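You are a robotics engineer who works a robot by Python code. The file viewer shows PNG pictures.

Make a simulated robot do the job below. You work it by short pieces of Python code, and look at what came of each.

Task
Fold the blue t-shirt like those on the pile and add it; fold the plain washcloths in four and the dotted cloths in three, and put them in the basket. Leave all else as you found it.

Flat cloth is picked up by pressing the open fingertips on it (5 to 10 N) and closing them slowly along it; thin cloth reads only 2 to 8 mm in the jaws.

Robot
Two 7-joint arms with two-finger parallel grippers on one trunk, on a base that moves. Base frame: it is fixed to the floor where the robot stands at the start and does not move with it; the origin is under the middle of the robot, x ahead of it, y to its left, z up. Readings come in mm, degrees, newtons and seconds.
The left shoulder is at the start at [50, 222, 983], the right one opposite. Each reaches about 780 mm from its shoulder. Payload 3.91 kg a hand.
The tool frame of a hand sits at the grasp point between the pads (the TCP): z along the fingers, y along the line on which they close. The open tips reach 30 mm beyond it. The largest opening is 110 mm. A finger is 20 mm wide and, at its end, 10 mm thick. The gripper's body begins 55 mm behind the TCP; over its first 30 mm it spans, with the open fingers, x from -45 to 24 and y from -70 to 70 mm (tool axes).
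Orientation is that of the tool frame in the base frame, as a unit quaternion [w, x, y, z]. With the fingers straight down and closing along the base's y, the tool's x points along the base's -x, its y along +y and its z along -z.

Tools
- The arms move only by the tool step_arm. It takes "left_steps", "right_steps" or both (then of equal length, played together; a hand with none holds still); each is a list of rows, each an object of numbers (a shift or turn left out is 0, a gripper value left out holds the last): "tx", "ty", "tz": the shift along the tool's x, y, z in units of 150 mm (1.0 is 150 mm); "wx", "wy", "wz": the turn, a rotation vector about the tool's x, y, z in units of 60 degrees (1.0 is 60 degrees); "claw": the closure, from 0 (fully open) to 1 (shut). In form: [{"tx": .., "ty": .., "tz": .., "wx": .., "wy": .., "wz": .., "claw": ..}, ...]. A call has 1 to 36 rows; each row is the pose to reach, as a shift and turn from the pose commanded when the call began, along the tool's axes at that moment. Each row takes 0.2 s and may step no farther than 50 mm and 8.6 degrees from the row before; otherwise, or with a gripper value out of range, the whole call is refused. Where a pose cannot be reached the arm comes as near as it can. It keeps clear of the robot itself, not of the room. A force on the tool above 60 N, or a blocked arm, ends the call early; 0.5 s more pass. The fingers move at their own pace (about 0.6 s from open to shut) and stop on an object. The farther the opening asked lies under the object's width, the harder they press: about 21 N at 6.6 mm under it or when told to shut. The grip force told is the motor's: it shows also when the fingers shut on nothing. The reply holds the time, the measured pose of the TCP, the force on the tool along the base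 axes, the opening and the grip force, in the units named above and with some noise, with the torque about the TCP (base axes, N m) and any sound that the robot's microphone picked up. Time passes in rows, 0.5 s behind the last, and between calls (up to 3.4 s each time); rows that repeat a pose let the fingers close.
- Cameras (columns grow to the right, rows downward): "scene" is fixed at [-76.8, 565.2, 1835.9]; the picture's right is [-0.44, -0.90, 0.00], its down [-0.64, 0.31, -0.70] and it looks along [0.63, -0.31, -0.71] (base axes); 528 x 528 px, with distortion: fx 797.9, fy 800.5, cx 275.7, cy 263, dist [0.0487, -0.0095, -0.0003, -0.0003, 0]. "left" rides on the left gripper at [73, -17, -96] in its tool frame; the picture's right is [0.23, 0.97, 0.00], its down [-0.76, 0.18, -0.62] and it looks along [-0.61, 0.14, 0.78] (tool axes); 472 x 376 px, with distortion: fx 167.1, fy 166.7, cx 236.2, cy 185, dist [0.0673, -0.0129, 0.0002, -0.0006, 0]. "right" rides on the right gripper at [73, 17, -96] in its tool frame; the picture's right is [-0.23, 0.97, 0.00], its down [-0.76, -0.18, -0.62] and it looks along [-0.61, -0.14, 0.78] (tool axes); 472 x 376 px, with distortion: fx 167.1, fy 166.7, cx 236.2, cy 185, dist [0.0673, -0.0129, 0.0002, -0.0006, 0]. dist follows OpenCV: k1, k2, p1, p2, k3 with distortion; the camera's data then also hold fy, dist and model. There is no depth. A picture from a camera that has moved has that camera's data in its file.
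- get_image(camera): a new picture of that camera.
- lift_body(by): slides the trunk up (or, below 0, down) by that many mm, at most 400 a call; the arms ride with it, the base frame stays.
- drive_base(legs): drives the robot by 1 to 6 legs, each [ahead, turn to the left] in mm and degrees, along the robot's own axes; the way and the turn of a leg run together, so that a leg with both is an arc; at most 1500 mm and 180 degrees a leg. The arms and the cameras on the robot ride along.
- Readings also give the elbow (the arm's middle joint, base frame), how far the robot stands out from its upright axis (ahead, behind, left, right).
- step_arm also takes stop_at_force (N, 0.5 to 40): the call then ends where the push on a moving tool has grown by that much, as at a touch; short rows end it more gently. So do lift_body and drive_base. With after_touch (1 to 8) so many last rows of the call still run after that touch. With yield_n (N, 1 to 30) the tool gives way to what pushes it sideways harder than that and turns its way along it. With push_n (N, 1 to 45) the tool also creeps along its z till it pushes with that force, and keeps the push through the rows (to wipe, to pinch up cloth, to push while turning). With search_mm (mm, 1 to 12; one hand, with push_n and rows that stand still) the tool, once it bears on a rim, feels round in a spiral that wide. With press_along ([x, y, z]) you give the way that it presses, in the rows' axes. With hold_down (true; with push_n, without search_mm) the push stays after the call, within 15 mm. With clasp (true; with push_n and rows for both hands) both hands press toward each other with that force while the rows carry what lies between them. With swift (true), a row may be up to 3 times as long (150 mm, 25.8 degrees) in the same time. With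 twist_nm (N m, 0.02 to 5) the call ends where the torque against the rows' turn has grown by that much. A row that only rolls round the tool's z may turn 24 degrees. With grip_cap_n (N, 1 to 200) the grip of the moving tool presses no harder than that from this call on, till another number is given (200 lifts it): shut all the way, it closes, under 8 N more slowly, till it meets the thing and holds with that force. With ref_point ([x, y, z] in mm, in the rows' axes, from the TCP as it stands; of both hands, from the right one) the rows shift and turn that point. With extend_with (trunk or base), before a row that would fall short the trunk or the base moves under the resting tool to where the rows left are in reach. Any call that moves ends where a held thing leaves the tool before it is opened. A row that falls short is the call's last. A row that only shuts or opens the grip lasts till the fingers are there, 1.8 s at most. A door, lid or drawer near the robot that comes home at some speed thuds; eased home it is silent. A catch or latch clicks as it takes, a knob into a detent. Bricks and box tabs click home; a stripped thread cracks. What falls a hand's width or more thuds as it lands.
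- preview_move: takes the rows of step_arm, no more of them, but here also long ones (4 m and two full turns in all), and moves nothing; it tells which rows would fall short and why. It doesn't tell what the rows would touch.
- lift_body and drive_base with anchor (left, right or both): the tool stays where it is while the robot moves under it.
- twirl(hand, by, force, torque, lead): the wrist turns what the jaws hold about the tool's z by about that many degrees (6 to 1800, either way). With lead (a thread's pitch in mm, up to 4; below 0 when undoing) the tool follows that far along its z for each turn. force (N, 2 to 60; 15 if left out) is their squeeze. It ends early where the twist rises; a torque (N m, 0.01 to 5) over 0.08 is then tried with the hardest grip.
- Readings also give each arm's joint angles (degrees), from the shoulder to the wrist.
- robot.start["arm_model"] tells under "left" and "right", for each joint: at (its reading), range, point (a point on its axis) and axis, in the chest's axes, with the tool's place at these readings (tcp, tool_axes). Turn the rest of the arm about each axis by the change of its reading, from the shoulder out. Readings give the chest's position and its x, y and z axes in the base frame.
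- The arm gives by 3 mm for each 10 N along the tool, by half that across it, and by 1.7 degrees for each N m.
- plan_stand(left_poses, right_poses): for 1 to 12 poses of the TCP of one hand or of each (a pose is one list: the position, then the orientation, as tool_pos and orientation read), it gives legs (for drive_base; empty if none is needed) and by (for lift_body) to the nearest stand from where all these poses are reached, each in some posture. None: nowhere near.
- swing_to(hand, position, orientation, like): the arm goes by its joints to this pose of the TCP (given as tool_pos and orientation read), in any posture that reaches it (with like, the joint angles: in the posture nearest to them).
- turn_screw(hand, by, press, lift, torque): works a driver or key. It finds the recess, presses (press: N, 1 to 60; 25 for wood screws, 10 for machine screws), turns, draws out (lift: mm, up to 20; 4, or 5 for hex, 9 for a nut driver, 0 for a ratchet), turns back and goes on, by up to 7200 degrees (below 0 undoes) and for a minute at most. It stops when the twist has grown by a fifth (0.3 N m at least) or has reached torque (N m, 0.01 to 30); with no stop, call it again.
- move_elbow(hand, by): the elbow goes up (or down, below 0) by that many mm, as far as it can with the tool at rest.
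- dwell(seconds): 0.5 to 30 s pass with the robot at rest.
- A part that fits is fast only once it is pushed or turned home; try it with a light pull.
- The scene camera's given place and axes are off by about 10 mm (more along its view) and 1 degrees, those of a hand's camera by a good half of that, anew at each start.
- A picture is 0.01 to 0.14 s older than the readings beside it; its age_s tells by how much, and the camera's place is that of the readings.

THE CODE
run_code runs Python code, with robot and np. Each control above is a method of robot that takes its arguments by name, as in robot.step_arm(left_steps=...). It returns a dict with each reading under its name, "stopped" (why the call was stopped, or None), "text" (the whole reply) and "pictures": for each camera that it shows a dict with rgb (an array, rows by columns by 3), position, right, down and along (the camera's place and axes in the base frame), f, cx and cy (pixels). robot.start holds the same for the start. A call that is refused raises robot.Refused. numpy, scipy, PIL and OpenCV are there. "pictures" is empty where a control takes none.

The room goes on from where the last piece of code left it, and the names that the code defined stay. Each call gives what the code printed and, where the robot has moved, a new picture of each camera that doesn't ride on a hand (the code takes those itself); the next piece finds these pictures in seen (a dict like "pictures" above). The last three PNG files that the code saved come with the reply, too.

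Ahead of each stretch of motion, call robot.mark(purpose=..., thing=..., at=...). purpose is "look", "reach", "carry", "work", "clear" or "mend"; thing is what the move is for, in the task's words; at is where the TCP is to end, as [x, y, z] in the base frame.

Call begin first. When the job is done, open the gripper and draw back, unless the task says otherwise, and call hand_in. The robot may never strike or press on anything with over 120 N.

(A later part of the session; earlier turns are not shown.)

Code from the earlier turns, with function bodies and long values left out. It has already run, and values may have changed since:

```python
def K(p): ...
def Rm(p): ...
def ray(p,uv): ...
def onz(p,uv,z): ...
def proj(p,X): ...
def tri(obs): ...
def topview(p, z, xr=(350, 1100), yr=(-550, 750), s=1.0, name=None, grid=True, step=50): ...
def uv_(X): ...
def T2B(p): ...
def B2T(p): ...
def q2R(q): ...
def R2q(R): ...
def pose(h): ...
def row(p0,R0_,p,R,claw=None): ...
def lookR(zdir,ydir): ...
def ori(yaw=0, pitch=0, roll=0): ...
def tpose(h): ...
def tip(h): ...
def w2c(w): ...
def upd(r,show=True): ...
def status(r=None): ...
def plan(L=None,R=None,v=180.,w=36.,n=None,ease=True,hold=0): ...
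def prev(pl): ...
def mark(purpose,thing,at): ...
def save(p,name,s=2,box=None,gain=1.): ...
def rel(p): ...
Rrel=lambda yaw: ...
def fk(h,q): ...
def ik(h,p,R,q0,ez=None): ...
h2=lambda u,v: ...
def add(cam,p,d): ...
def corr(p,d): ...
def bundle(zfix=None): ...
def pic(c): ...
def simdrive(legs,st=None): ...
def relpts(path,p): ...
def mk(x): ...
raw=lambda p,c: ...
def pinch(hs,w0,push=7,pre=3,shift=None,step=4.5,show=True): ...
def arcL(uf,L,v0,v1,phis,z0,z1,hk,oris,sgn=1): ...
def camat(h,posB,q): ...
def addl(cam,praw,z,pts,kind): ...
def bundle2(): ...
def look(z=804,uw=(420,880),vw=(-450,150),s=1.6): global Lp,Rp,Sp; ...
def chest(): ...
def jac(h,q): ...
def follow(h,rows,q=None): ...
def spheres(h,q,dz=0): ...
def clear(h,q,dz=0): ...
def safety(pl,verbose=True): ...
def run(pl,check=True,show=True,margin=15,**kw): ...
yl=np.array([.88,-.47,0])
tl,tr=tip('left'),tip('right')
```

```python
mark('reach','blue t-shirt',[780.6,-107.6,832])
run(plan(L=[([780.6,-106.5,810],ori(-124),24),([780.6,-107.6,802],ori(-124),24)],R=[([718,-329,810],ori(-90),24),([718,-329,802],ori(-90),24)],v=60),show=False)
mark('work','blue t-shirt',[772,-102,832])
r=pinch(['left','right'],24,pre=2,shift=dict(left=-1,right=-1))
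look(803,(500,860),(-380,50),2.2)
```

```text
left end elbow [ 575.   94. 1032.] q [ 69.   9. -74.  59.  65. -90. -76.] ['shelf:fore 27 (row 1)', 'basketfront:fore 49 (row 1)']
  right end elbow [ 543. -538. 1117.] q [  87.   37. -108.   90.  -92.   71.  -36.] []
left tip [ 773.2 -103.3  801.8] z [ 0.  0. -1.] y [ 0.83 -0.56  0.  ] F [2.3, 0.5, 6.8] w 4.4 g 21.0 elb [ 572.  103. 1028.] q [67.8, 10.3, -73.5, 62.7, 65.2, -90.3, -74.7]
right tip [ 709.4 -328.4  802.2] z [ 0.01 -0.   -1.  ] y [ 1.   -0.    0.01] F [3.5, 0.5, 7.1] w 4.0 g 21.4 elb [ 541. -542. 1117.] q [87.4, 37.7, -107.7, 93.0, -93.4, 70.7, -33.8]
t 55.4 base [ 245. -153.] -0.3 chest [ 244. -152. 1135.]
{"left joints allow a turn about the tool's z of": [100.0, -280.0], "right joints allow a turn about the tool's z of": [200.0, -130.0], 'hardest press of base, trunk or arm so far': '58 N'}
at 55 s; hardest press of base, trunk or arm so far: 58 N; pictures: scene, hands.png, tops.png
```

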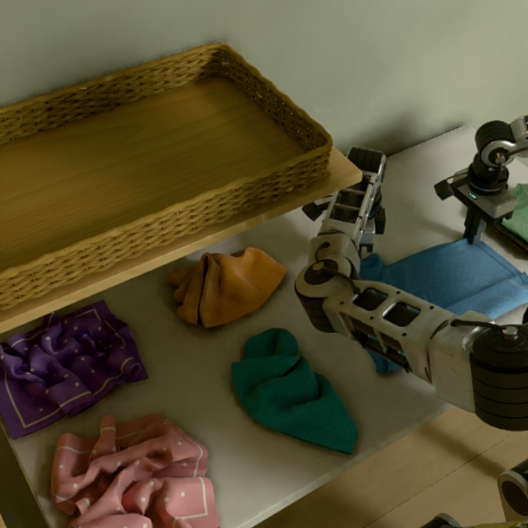

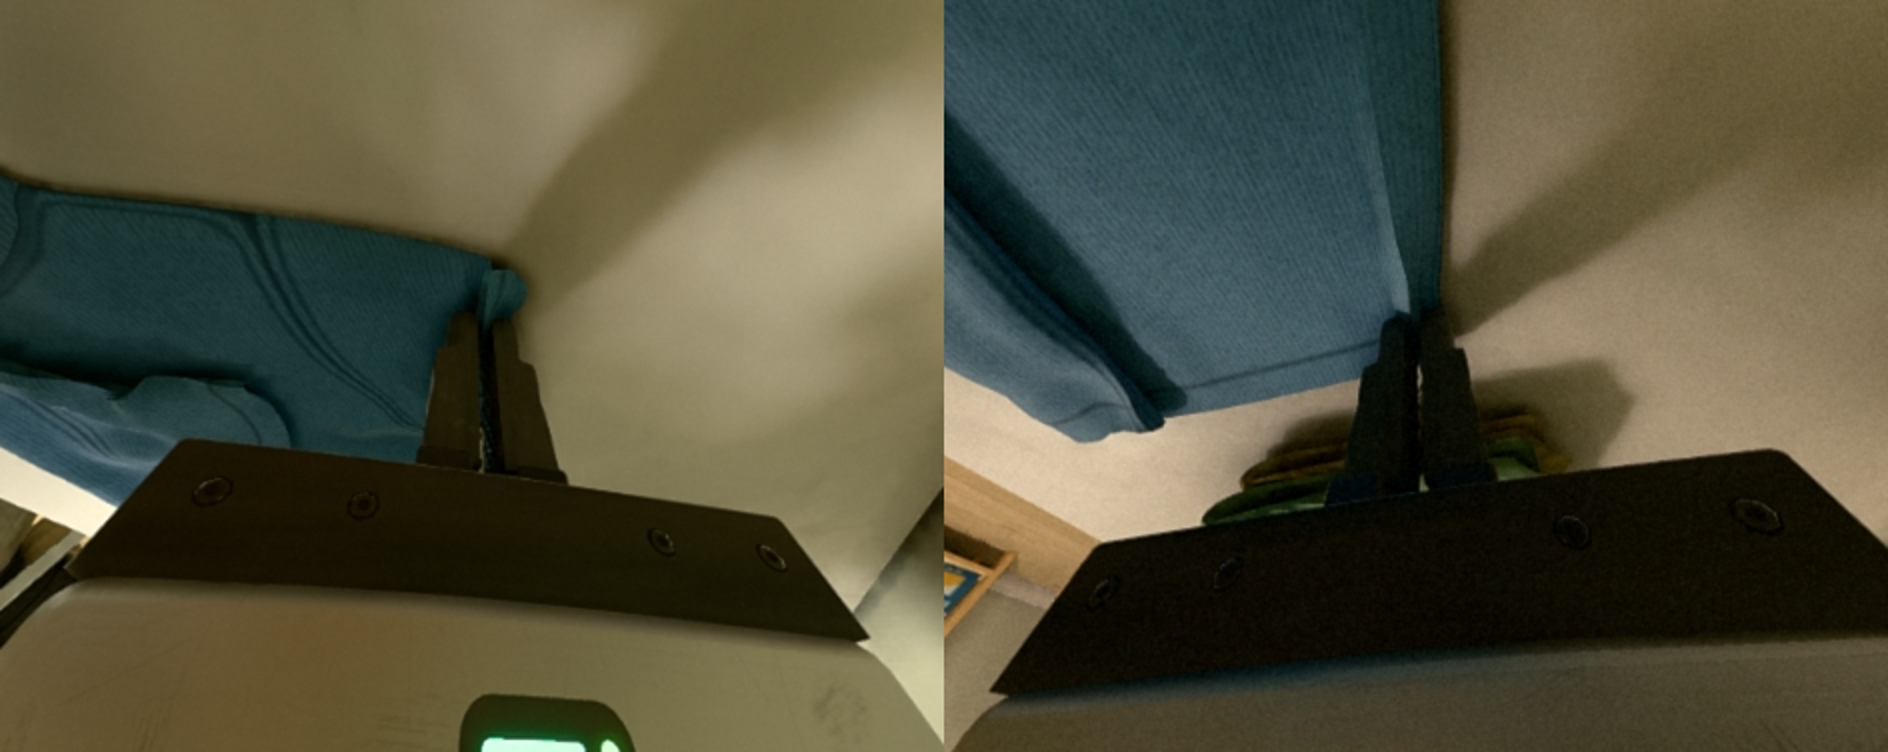

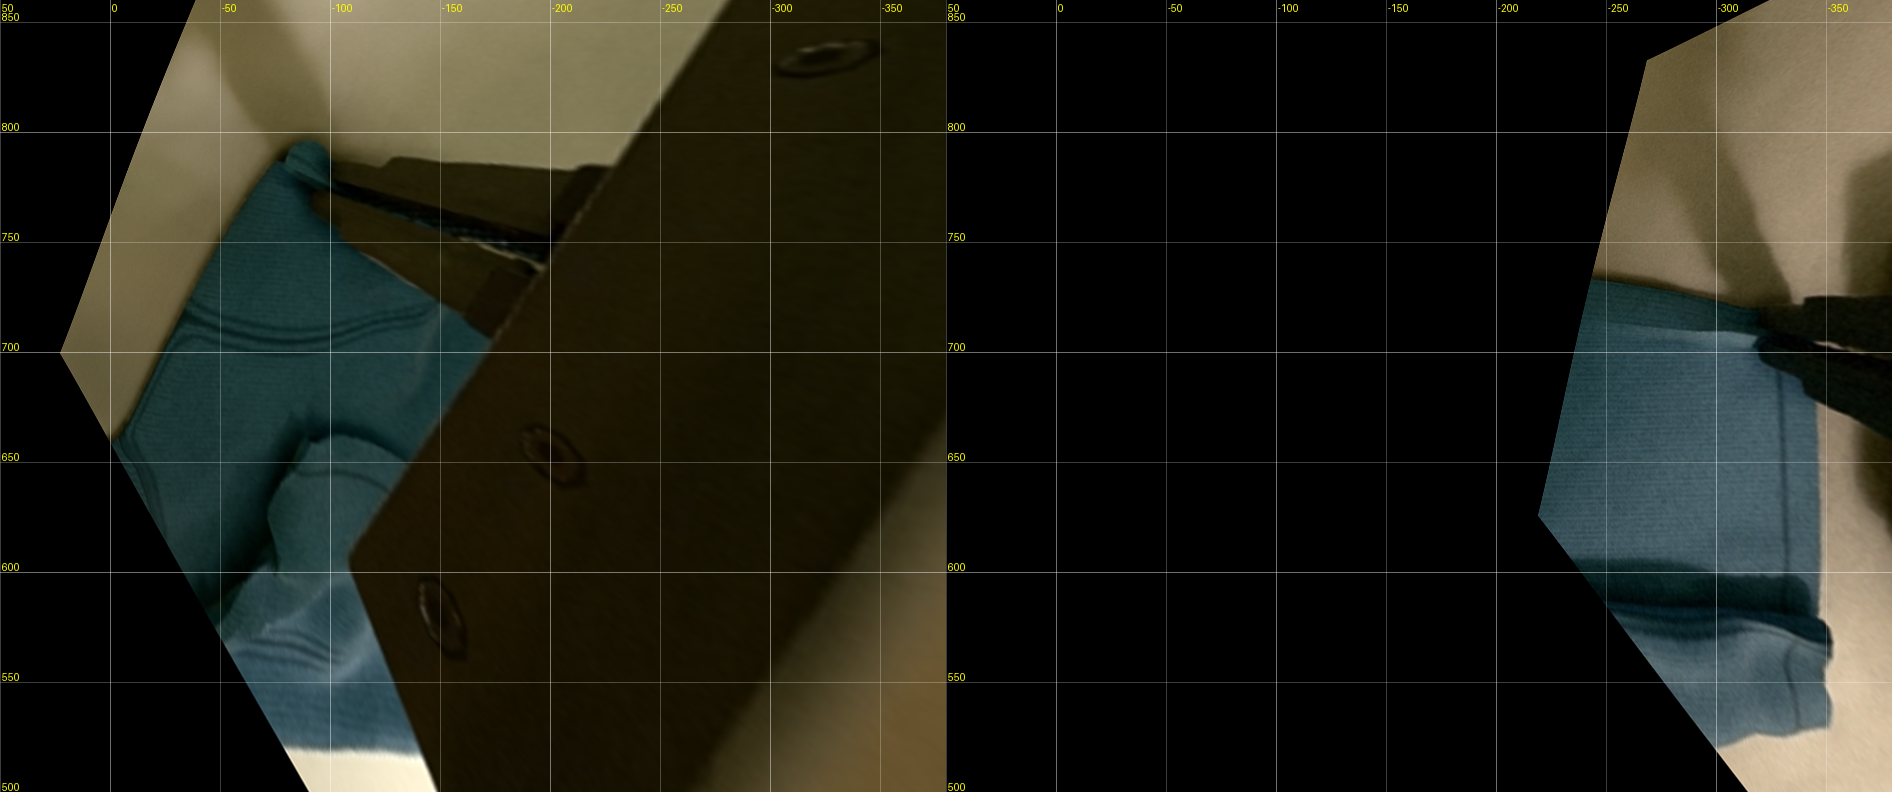

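```python
ph=[20,45,70,95,120,150,180]
pit=lambda p,m:m*(p/180)**0.6
WL=arcL(681,91,-103.3,-103,ph,803,822,0.72,[ori(-124+56*p/180,pit(p,45)) for p in ph],sgn=-1)
WR=arcL(682,26.5,-328.4,-329,ph,804,815,0.9,[ori(-90,pit(p,45)) for p in ph],sgn=-1)
pl=plan(L=WL,R=WR,v=110); safety(pl); prev(pl)
```

```text
left end elbow [490. 178. 936.] q [  45.   25.  -93.  133.   -2. -108.   24.] ['shelf:fore 20 (row 4)', 'basketfront:fore 52 (row 3)', 'table:hand 43 (row 13)']
  right end elbow [ 496. -590. 1093.] q [  81.   50. -118.  133. -161.   76.   13.] ['table:hand 43 (row 13)']
rows 13 | right hand would fall short: row 12, 13 (row 12: joint 5 at its end (1 is at the shoulder); short by 3.0 mm and 1.0 degrees; another posture of the arm reaches the last pose; with extend_with the robot looks for a place from which the rows are in reach)
at 55 s; hardest press of base, trunk or arm so far: 58 N; pictures: scene
```

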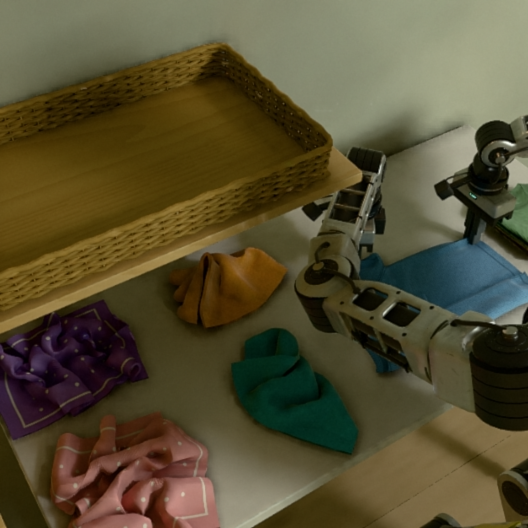

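```python
WR=arcL(682,26.5,-328.4,-329,ph,804,815,0.9,[ori(-90,pit(p,38)) for p in ph],sgn=-1)
mark('work','blue t-shirt',[570,-103,843])
run(plan(L=WL,R=WR,v=110))
look(808,(480,780),(-380,50),2.2)
```

```text
left end elbow [490. 178. 936.] q [  45.   25.  -93.  133.   -2. -108.   24.] ['shelf:fore 20 (row 4)', 'basketfront:fore 52 (row 3)', 'table:hand 43 (row 13)']
  right end elbow [ 492. -595. 1098.] q [  82.   51. -117.  132. -158.   73.   11.] ['table:hand 45 (row 13)']
left tip [ 588.6 -102.4  818.7] z [ 0.71  0.   -0.71] y [0.65 0.37 0.66] F [-0.4, -1.5, 1.4] w 4.0 g 21.5 elb [488. 177. 931.] q [43.7, 25.1, -92.4, 132.7, -2.6, -107.9, 23.6]
right tip [ 654.4 -328.9  812.8] z [ 0.61  0.   -0.79] y [ 0.79 -0.    0.61] F [-1.4, 0.5, 0.4] w 3.9 g 20.9 elb [ 491. -595. 1095.] q [81.7, 51.1, -117.0, 132.5, -157.6, 72.6, 11.0]
t 58.5 base [ 245. -153.] -0.3 chest [ 245. -152. 1133.]
{"left joints allow a turn about the tool's z of": [260.0, -130.0], "right joints allow a turn about the tool's z of": [190.0, -200.0], 'hardest press of base, trunk or arm so far': '58 N'}
at 59 s; hardest press of base, trunk or arm so far: 58 N; pictures: scene, hands.png, tops.png
```

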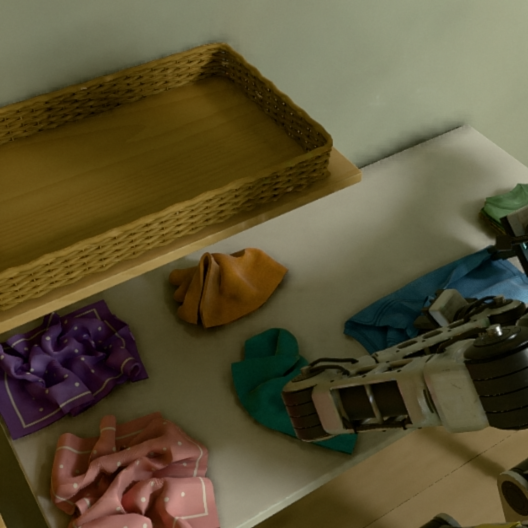

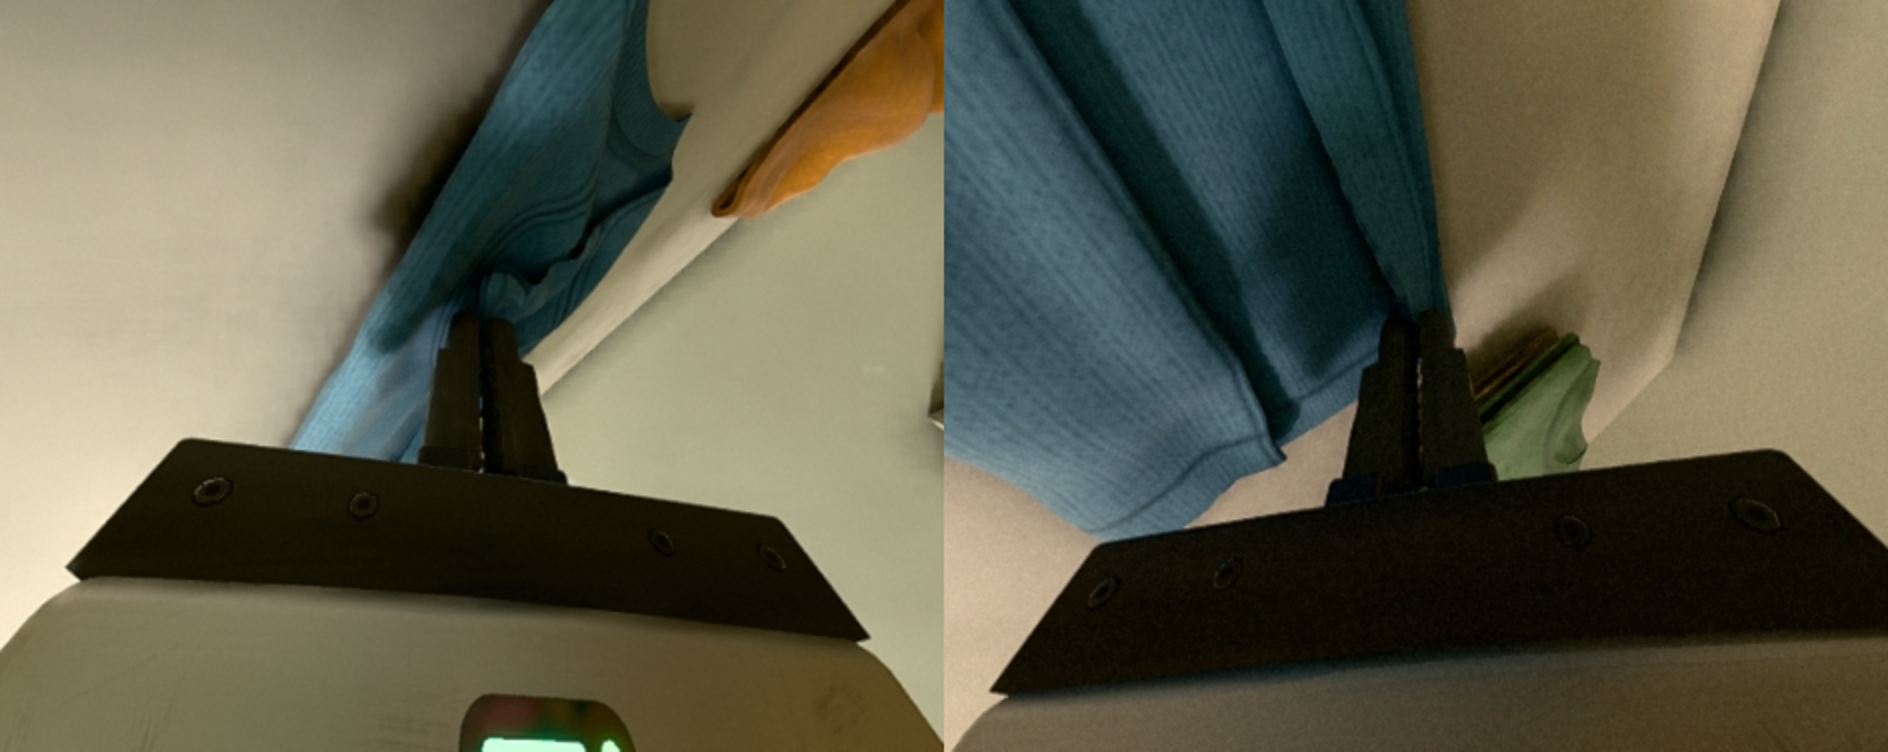

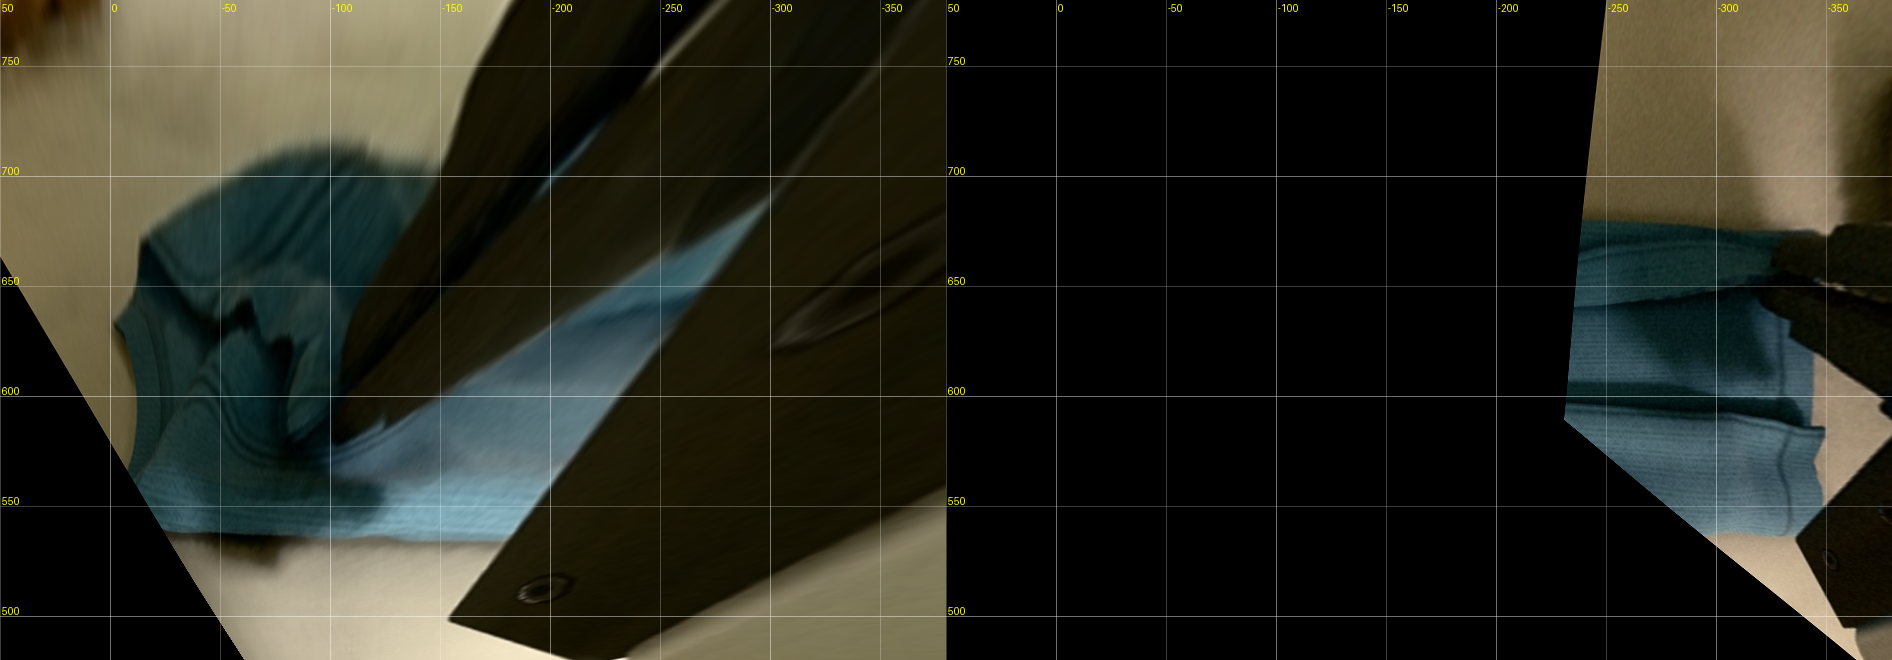

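```python
topview(Sp,808,(480,780),(-380,50),2.2,'t1.png')
mark('clear','blue t-shirt',[600,-103,875])
run(plan(L=[([586,-103,823],None,16),([562,-106,834],ori(-68,40),16),([575,-106,850],ori(-62,20),8),([604,-103,845],ori(-58,0),4)],
         R=[([652,-329,818],None,16),([628,-329,826],ori(-90,34),16),([640,-329,842],ori(-90,17),8),([662,-329,838],ori(-90,0),4)],v=110))
look(812,(480,780),(-380,50),2.2)
```

```text
left end elbow [534. 164. 981.] q [  56.   22.  -67.  112.   63. -109.   21.] ['shelf:wrist 60 (row 9)', 'table:hand 43 (row 1)']
  right end elbow [ 521. -568. 1140.] q [  93.   44. -109.  108.  -93.   74.  -26.] ['table:hand 47 (row 1)']
left tip [ 604.7 -103.2  845.1] z [-0.   -0.01 -1.  ] y [ 0.85  0.53 -0.01] F [0.0, 1.8, 0.7] w 4.1 g 0.1 elb [ 544.  173. 1006.] q [61.8, 24.2, -72.8, 111.9, 67.8, -103.2, 23.4]
right tip [ 662.  -328.5  838.2] z [-0. -0. -1.] y [ 1.  0. -0.] F [-0.5, 1.8, 1.2] w 3.0 g 0.0 elb [ 522. -567. 1137.] q [92.4, 43.7, -107.5, 107.5, -93.2, 74.8, -26.3]
t 61.1 base [ 245. -153.] -0.3 chest [ 245. -152. 1133.]
{"left joints allow a turn about the tool's z of": [200.0, -150.0], "right joints allow a turn about the tool's z of": [200.0, -140.0], 'hardest press of base, trunk or arm so far': '58 N'}
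at 61 s; hardest press of base, trunk or arm so far: 58 N; pictures: scene, t1.png, hands.png, tops.png
```

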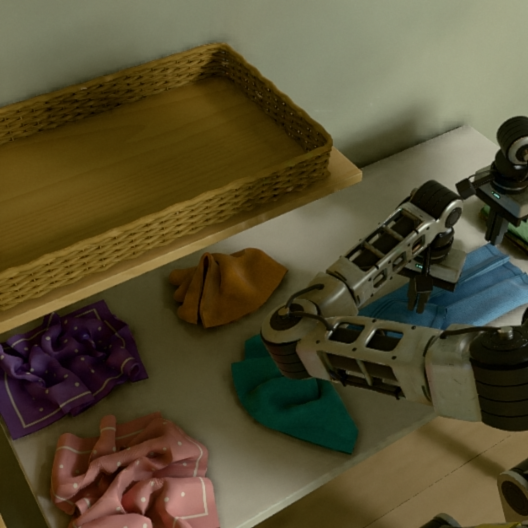

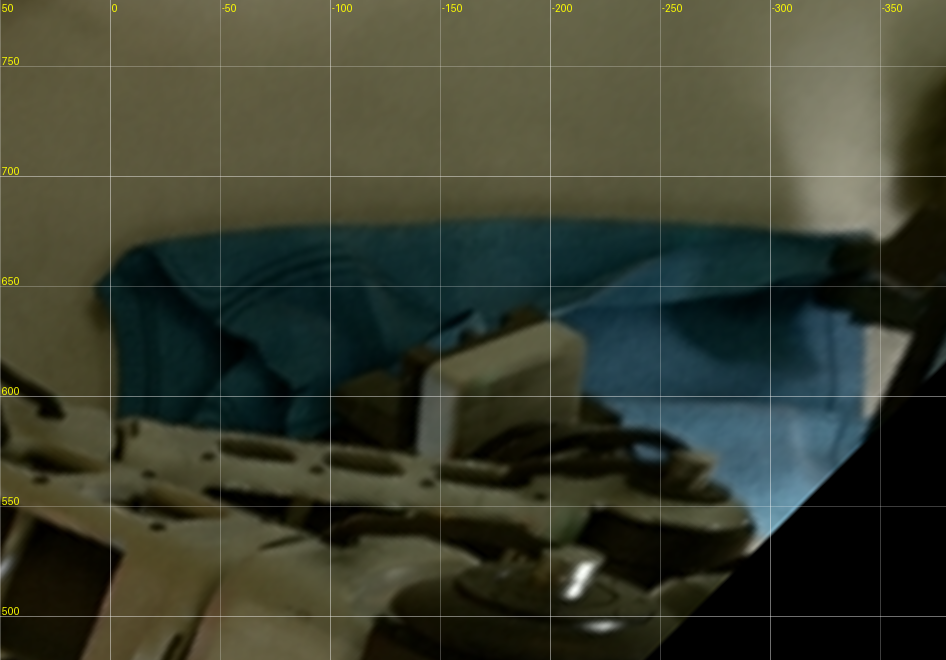

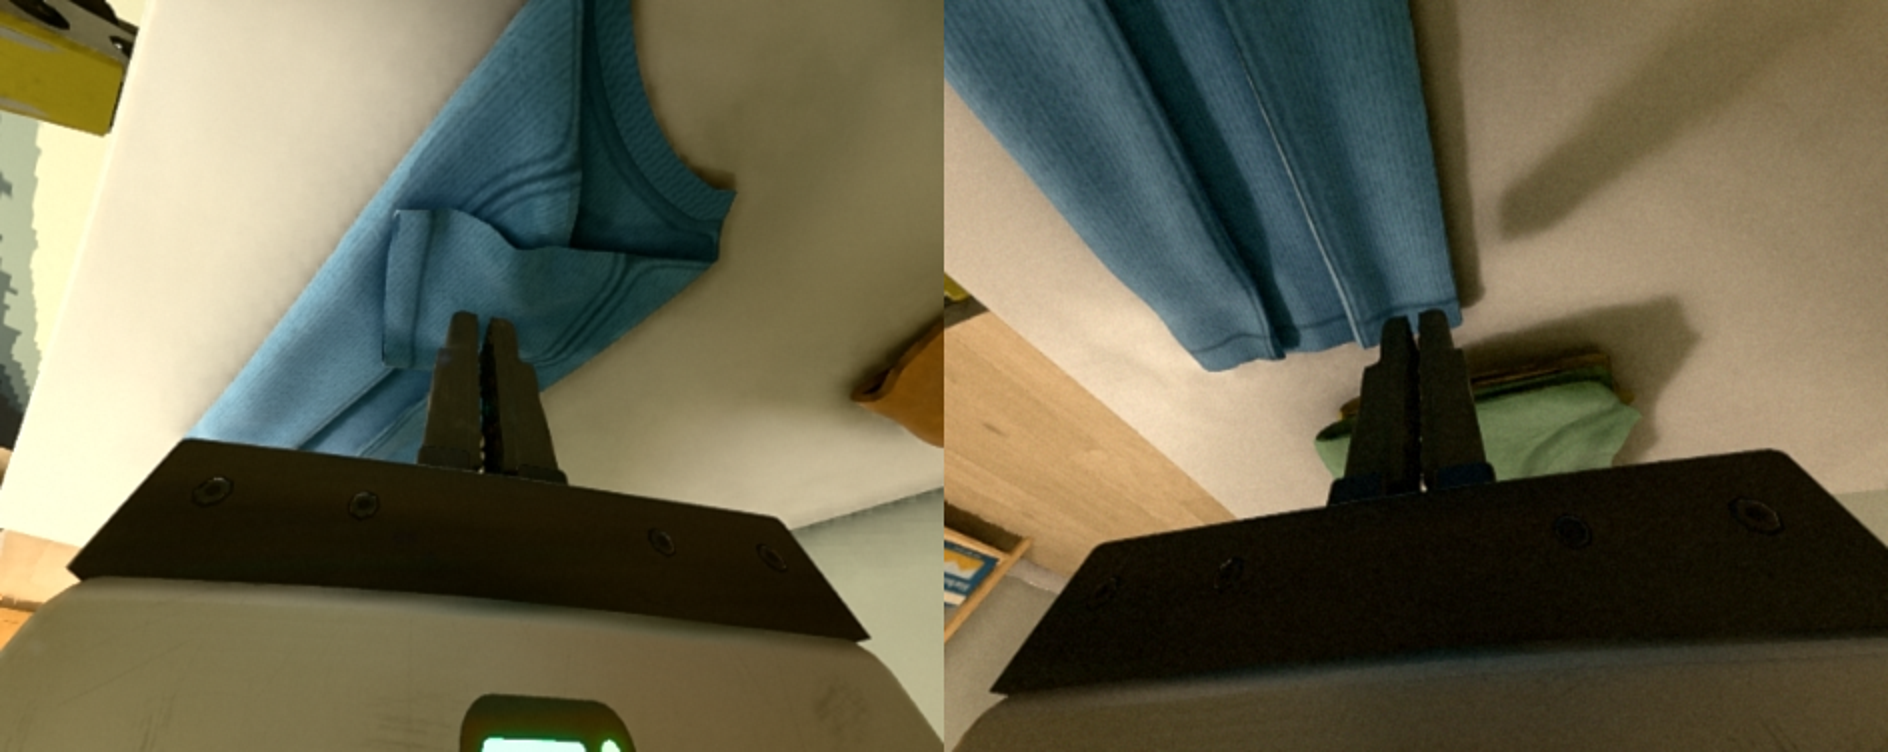

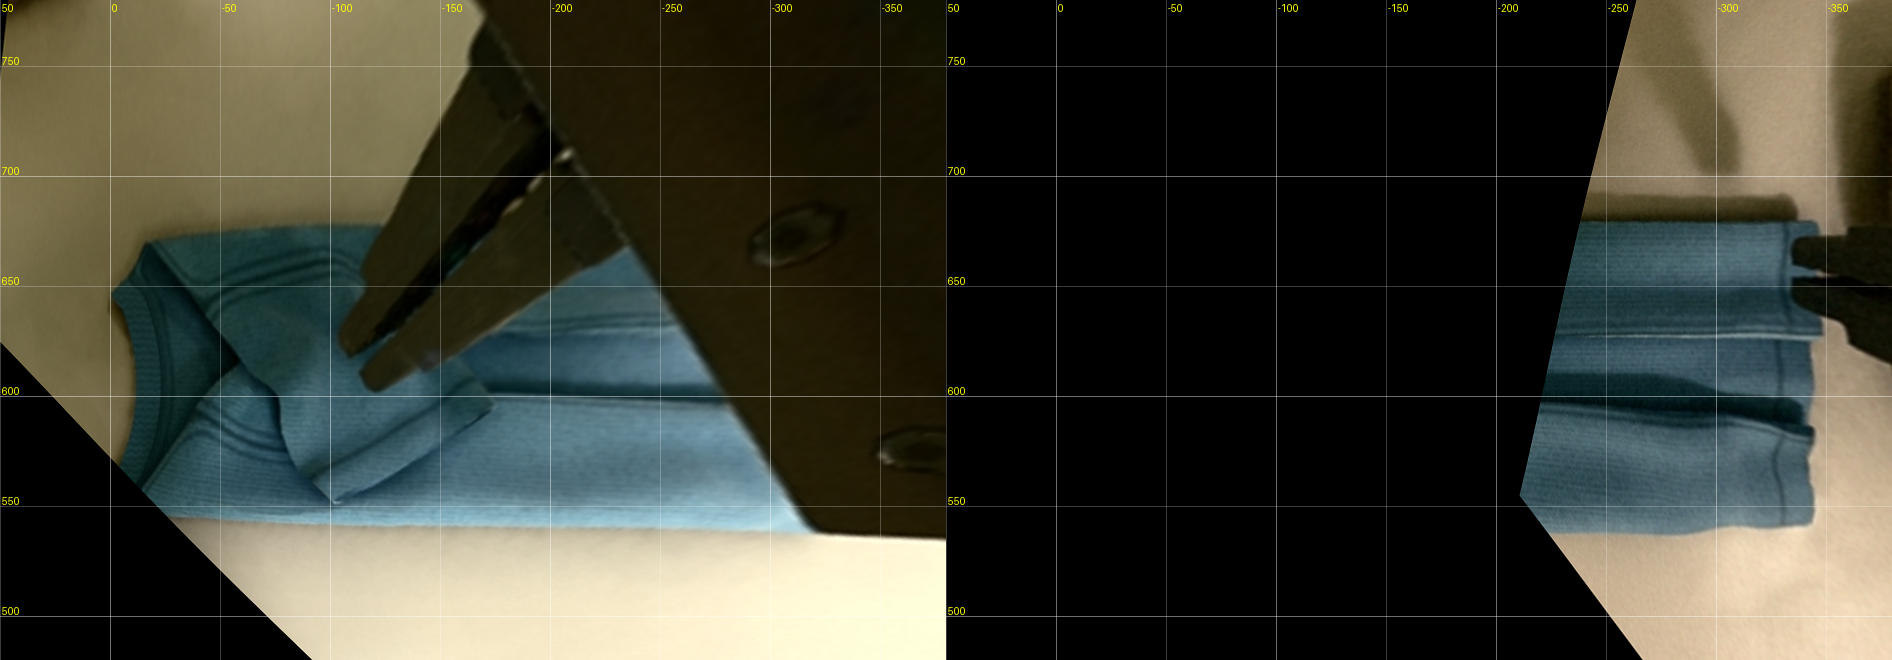

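```python
mark('reach','blue t-shirt',[606,-27,858])
run(plan(L=[([570,-30,890],ori(-60,0),15),([480,170,935],ori(-65,0),30)],R=[([640,-230,850],ori(-120,0),14),([606,-27,830],ori(-180,0),22)],v=200,w=40))
look(803,(480,780),(-380,80),2.0);topview(Sp,810,(480,780),(-380,80),2.0,'t1.png')
```

```text
left end elbow [ 276.  365. 1165.] q [ 53. 100. -49. 142.  99. -89. -20.] ['shelf:wrist 43 (row 3)', 'basketfront:wrist 70 (row 5)']
  right end elbow [ 584. -309. 1108.] q [  86.   -9. -102.   80.  -92.   79.   90.] ['shelf:wrist 30 (row 12)', 'basketfront:wrist 61 (row 13)']
Traceback (most recent call last):
  File "code39", line 3, in <module>
    run(plan(L=[([570,-30,890],ori(-60,0),15),([480,170,935],ori(-65,0),30)],R=[([640,-230,850],ori(-120,0),14),([606,-27,830],ori(-180,0),22)],v=200,w=40))
    ~~~^^^^^^^^^^^^^^^^^^^^^^^^^^^^^^^^^^^^^^^^^^^^^^^^^^^^^^^^^^^^^^^^^^^^^^^^^^^^^^^^^^^^^^^^^^^^^^^^^^^^^^^^^^^^^^^^^^^^^^^^^^^^^^^^^^^^^^^^^^^^^^^^^^^^^
  File "code29", line 49, in run
    return _run(pl,check,show,**kw)
  File "code9", line 64, in run
    if 'short' in r['text']: raise Exception(r['text'])
                             ^^^^^^^^^^^^^^^^^^^^^^^^^^
Exception: left hand would fall short: row 11, 12, 13 (row 11: joint 4 at its end (1 is at the shoulder); short by 32.0 mm and 1.0 degrees; the last pose is in reach with the trunk moved by -50.0 mm; with extend_with the robot looks for a place from which the rows are in reach)
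at 61 s; hardest press of base, trunk or arm so far: 58 N; pictures: scene
```

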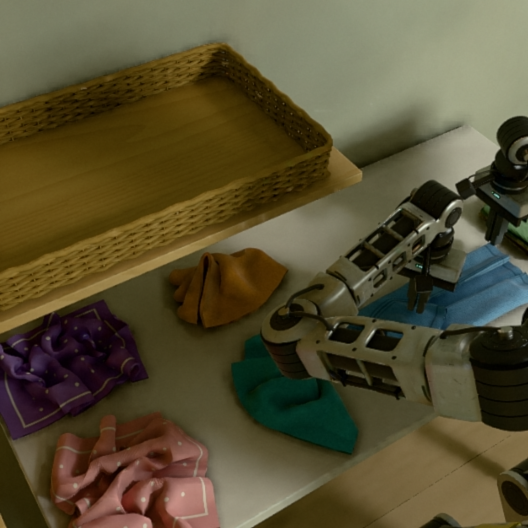

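```python
run(plan(L=[([590,20,890],ori(-60,0),15),([575,185,905],ori(-60,0),30)],R=[([640,-230,850],ori(-120,0),14),([606,-27,830],ori(-180,0),22)],v=200,w=40))
look(803,(480,780),(-380,80),2.0);topview(Sp,810,(480,780),(-380,80),2.0,'t1.png')
```

```text
left end elbow [ 349.  362. 1112.] q [ 57.  83. -56. 126.  87. -93. -18.] ['shelf:wrist 22 (row 3)', 'basketfront:wrist 39 (row 4)']
  right end elbow [ 584. -309. 1108.] q [  86.   -9. -102.   80.  -92.   79.   90.] ['shelf:wrist 30 (row 12)', 'basketfront:wrist 61 (row 13)']
left tip [575.6 184.9 906.7] z [-0.  0. -1.] y [ 0.87  0.5  -0.  ] F [1.3, 1.2, 0.4] w 30.1 g 0.1 elb [ 350.  362. 1116.] q [63.6, 82.8, -63.2, 125.6, 87.7, -92.6, -17.9]
right tip [607.2 -27.2 829.6] z [-0. -0. -1.] y [-0. -1.  0.] F [1.2, -0.6, 1.2] w 22.0 g 0.1 elb [ 584. -308. 1109.] q [86.1, -9.4, -101.9, 79.6, -91.8, 78.5, 89.5]
t 64.1 base [ 245. -153.] -0.3 chest [ 245. -152. 1132.]
{"left joints allow a turn about the tool's z of": [150.0, -190.0], "right joints allow a turn about the tool's z of": [80.0, -260.0], 'hardest press of base, trunk or arm so far': '58 N'}
at 64 s; hardest press of base, trunk or arm so far: 58 N; pictures: scene, hands.png, tops.png, t1.png
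```

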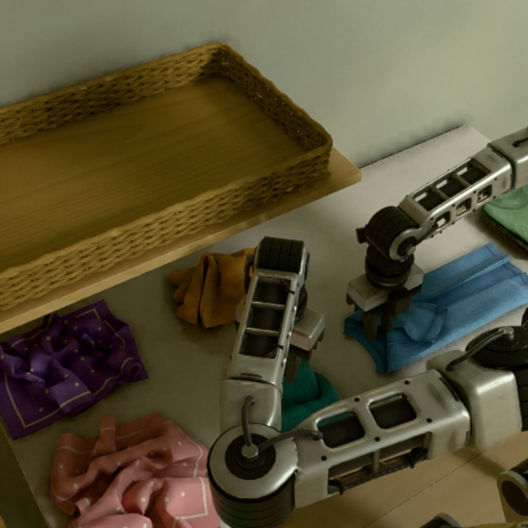

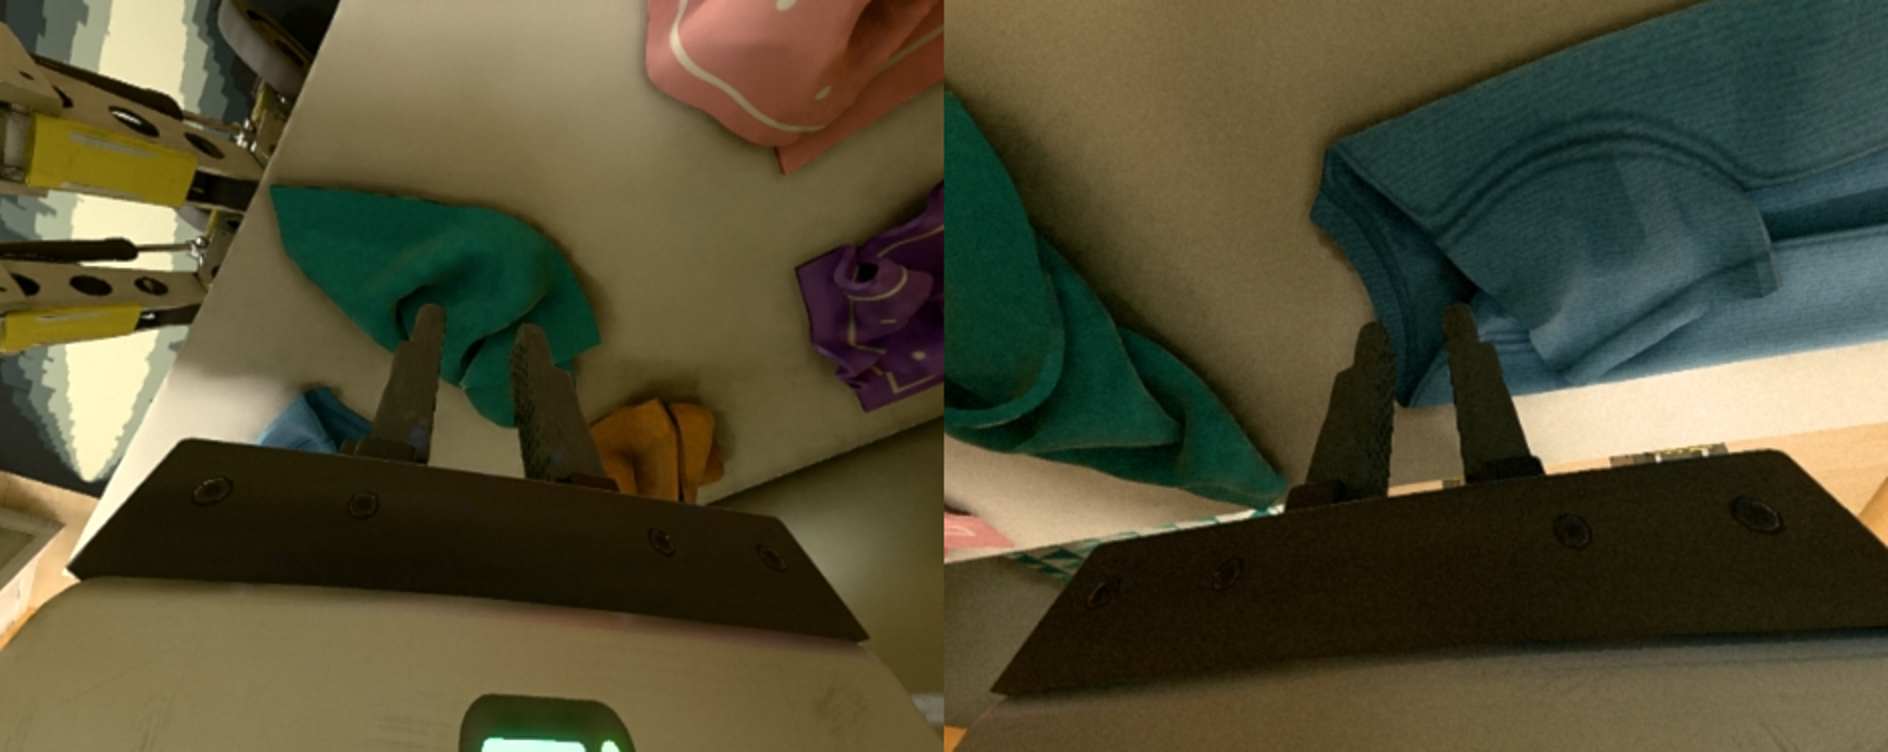

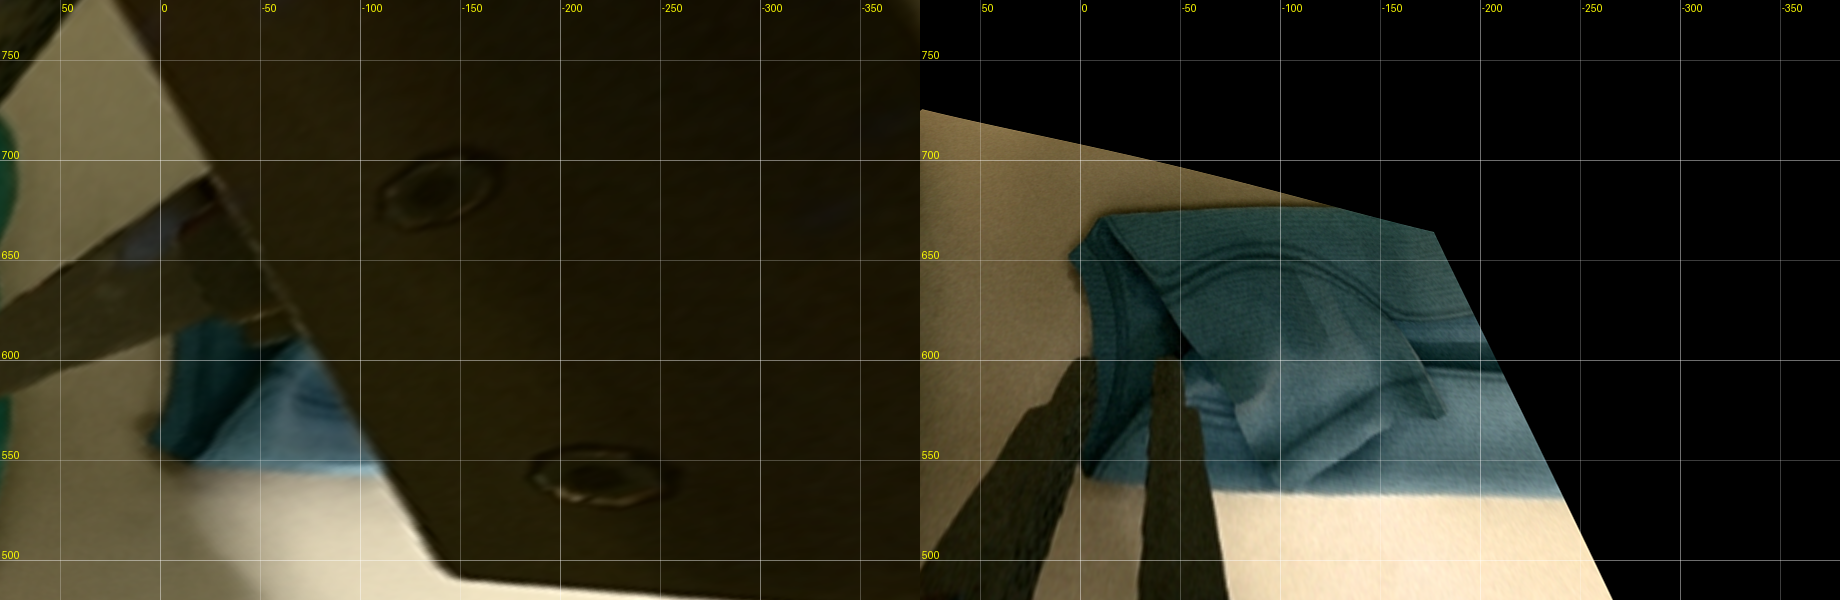

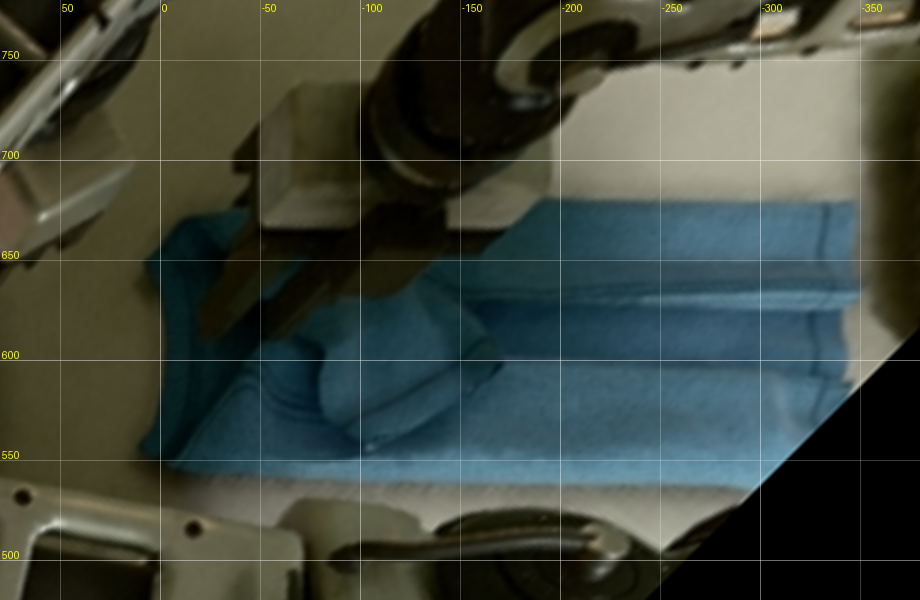

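```python
mark('reach','blue t-shirt',[605,-24.5,832])
run(plan(R=[([605,-24.5,812],ori(-180),22),([605,-24.5,802],ori(-180),22)],v=70),show=False)
mark('work','blue t-shirt',[605,-33,832])
r=pinch(['right'],22,pre=2,shift=dict(right=1))
look(0)
def arcV(vf,L,u0,u1,phis,z0,z1,H,oris,sgn=1):
    # starts at vf+sgn*L, ends at vf-sgn*L
    W=[]
    for p_,o in zip(phis,oris):
        a=np.radians(p_); f=p_/180
        W.append(([u0+(u1-u0)*f,vf+sgn*L*np.cos(a),z0+(z1-z0)*f+H*np.sin(a)],o))
    return W
ph=[20,45,70,95,120,150,180]
WR=arcV(-167,133.5,605,607,ph,803,830,100,[ori(-180,0,33*(p/180)**.8) for p in ph])
pl=plan(R=WR,v=150);safety(pl);prev(pl)
```

```text
right end elbow [ 581. -303. 1093.] q [  83.  -10. -104.   78.  -94.   76.   89.] ['shelf:wrist 35 (row 1)', 'basketfront:wrist 65 (row 1)']
left tip [575.4 184.8 906.8] z [-0.  0. -1.] y [ 0.87  0.5  -0.  ] F [1.7, 1.3, 0.6] w 30.1 g 0.0 elb [ 350.  362. 1116.] q [63.6, 82.7, -63.2, 125.6, 87.7, -92.7, -17.8]
right tip [604.6 -31.5 803.2] z [ 0.    0.01 -1.  ] y [ 0.   -1.   -0.01] F [1.0, 3.6, 7.0] w 0.0 g 16.2 elb [ 583. -312. 1095.] q [83.5, -8.6, -104.2, 80.0, -94.2, 75.5, 89.6]
t 66.6 base [ 245. -153.] -0.3 chest [ 245. -152. 1132.]
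{"right joints allow a turn about the tool's z of": [80.0, -260.0], 'hardest press of base, trunk or arm so far': '58 N'}
  right end elbow [ 431. -636. 1089.] q [ 73.  65. -94. 118. -82.  51.  44.] ['shelf:wrist 36 (row 2)', 'table:hand 69 (row 14)']
rows 14 | every row is in reach
at 67 s; hardest press of base, trunk or arm so far: 58 N; pictures: scene, hands.png
```

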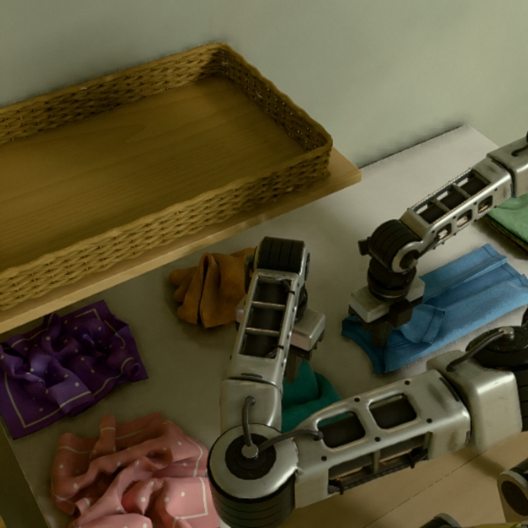

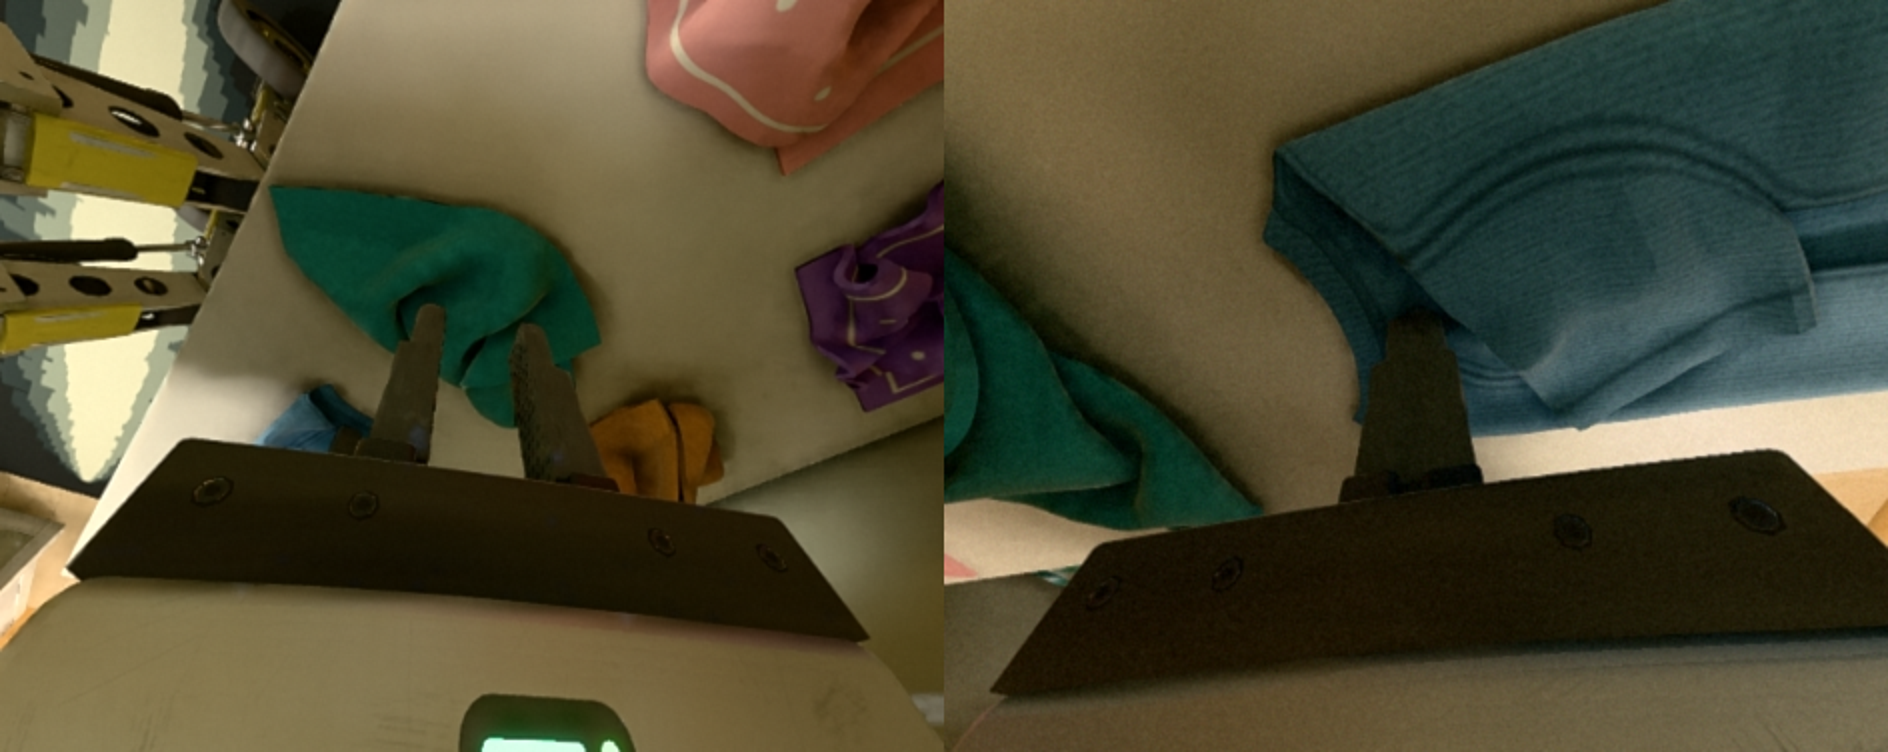

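```python
mark('mend','blue t-shirt',[605,-22,845])
run(plan(R=[([605,-30,813],ori(-180),0),([605,-21,815],ori(-180,0,-2),20)],v=60))
look(0);topview(Rp,802.5,(540,690),(-110,40),6,'t1.png',step=10)
```

```text
right end elbow [ 579. -293. 1101.] q [  85.  -12. -103.   76.  -92.   79.   89.] ['shelf:wrist 41 (row 3)', 'basketfront:wrist 67 (row 3)']
left tip [575.6 184.8 906.9] z [-0.  0. -1.] y [ 0.87  0.5  -0.  ] F [1.8, 1.4, 0.6] w 30.1 g 0.0 elb [ 350.  362. 1116.] q [63.6, 82.7, -63.2, 125.6, 87.7, -92.7, -17.8]
right tip [604.8 -23.2 812.7] z [-0.   -0.03 -1.  ] y [-0.01 -1.    0.03] F [1.4, -0.6, 0.7] w 19.8 g 0.1 elb [ 580. -295. 1100.] q [84.4, -11.9, -103.5, 76.2, -92.3, 78.6, 89.0]
t 67.7 base [ 245. -153.] -0.3 chest [ 245. -152. 1132.]
{"right joints allow a turn about the tool's z of": [80.0, -260.0], 'hardest press of base, trunk or arm so far': '58 N'}
at 68 s; hardest press of base, trunk or arm so far: 58 N; pictures: scene, hands.png, t1.png
```

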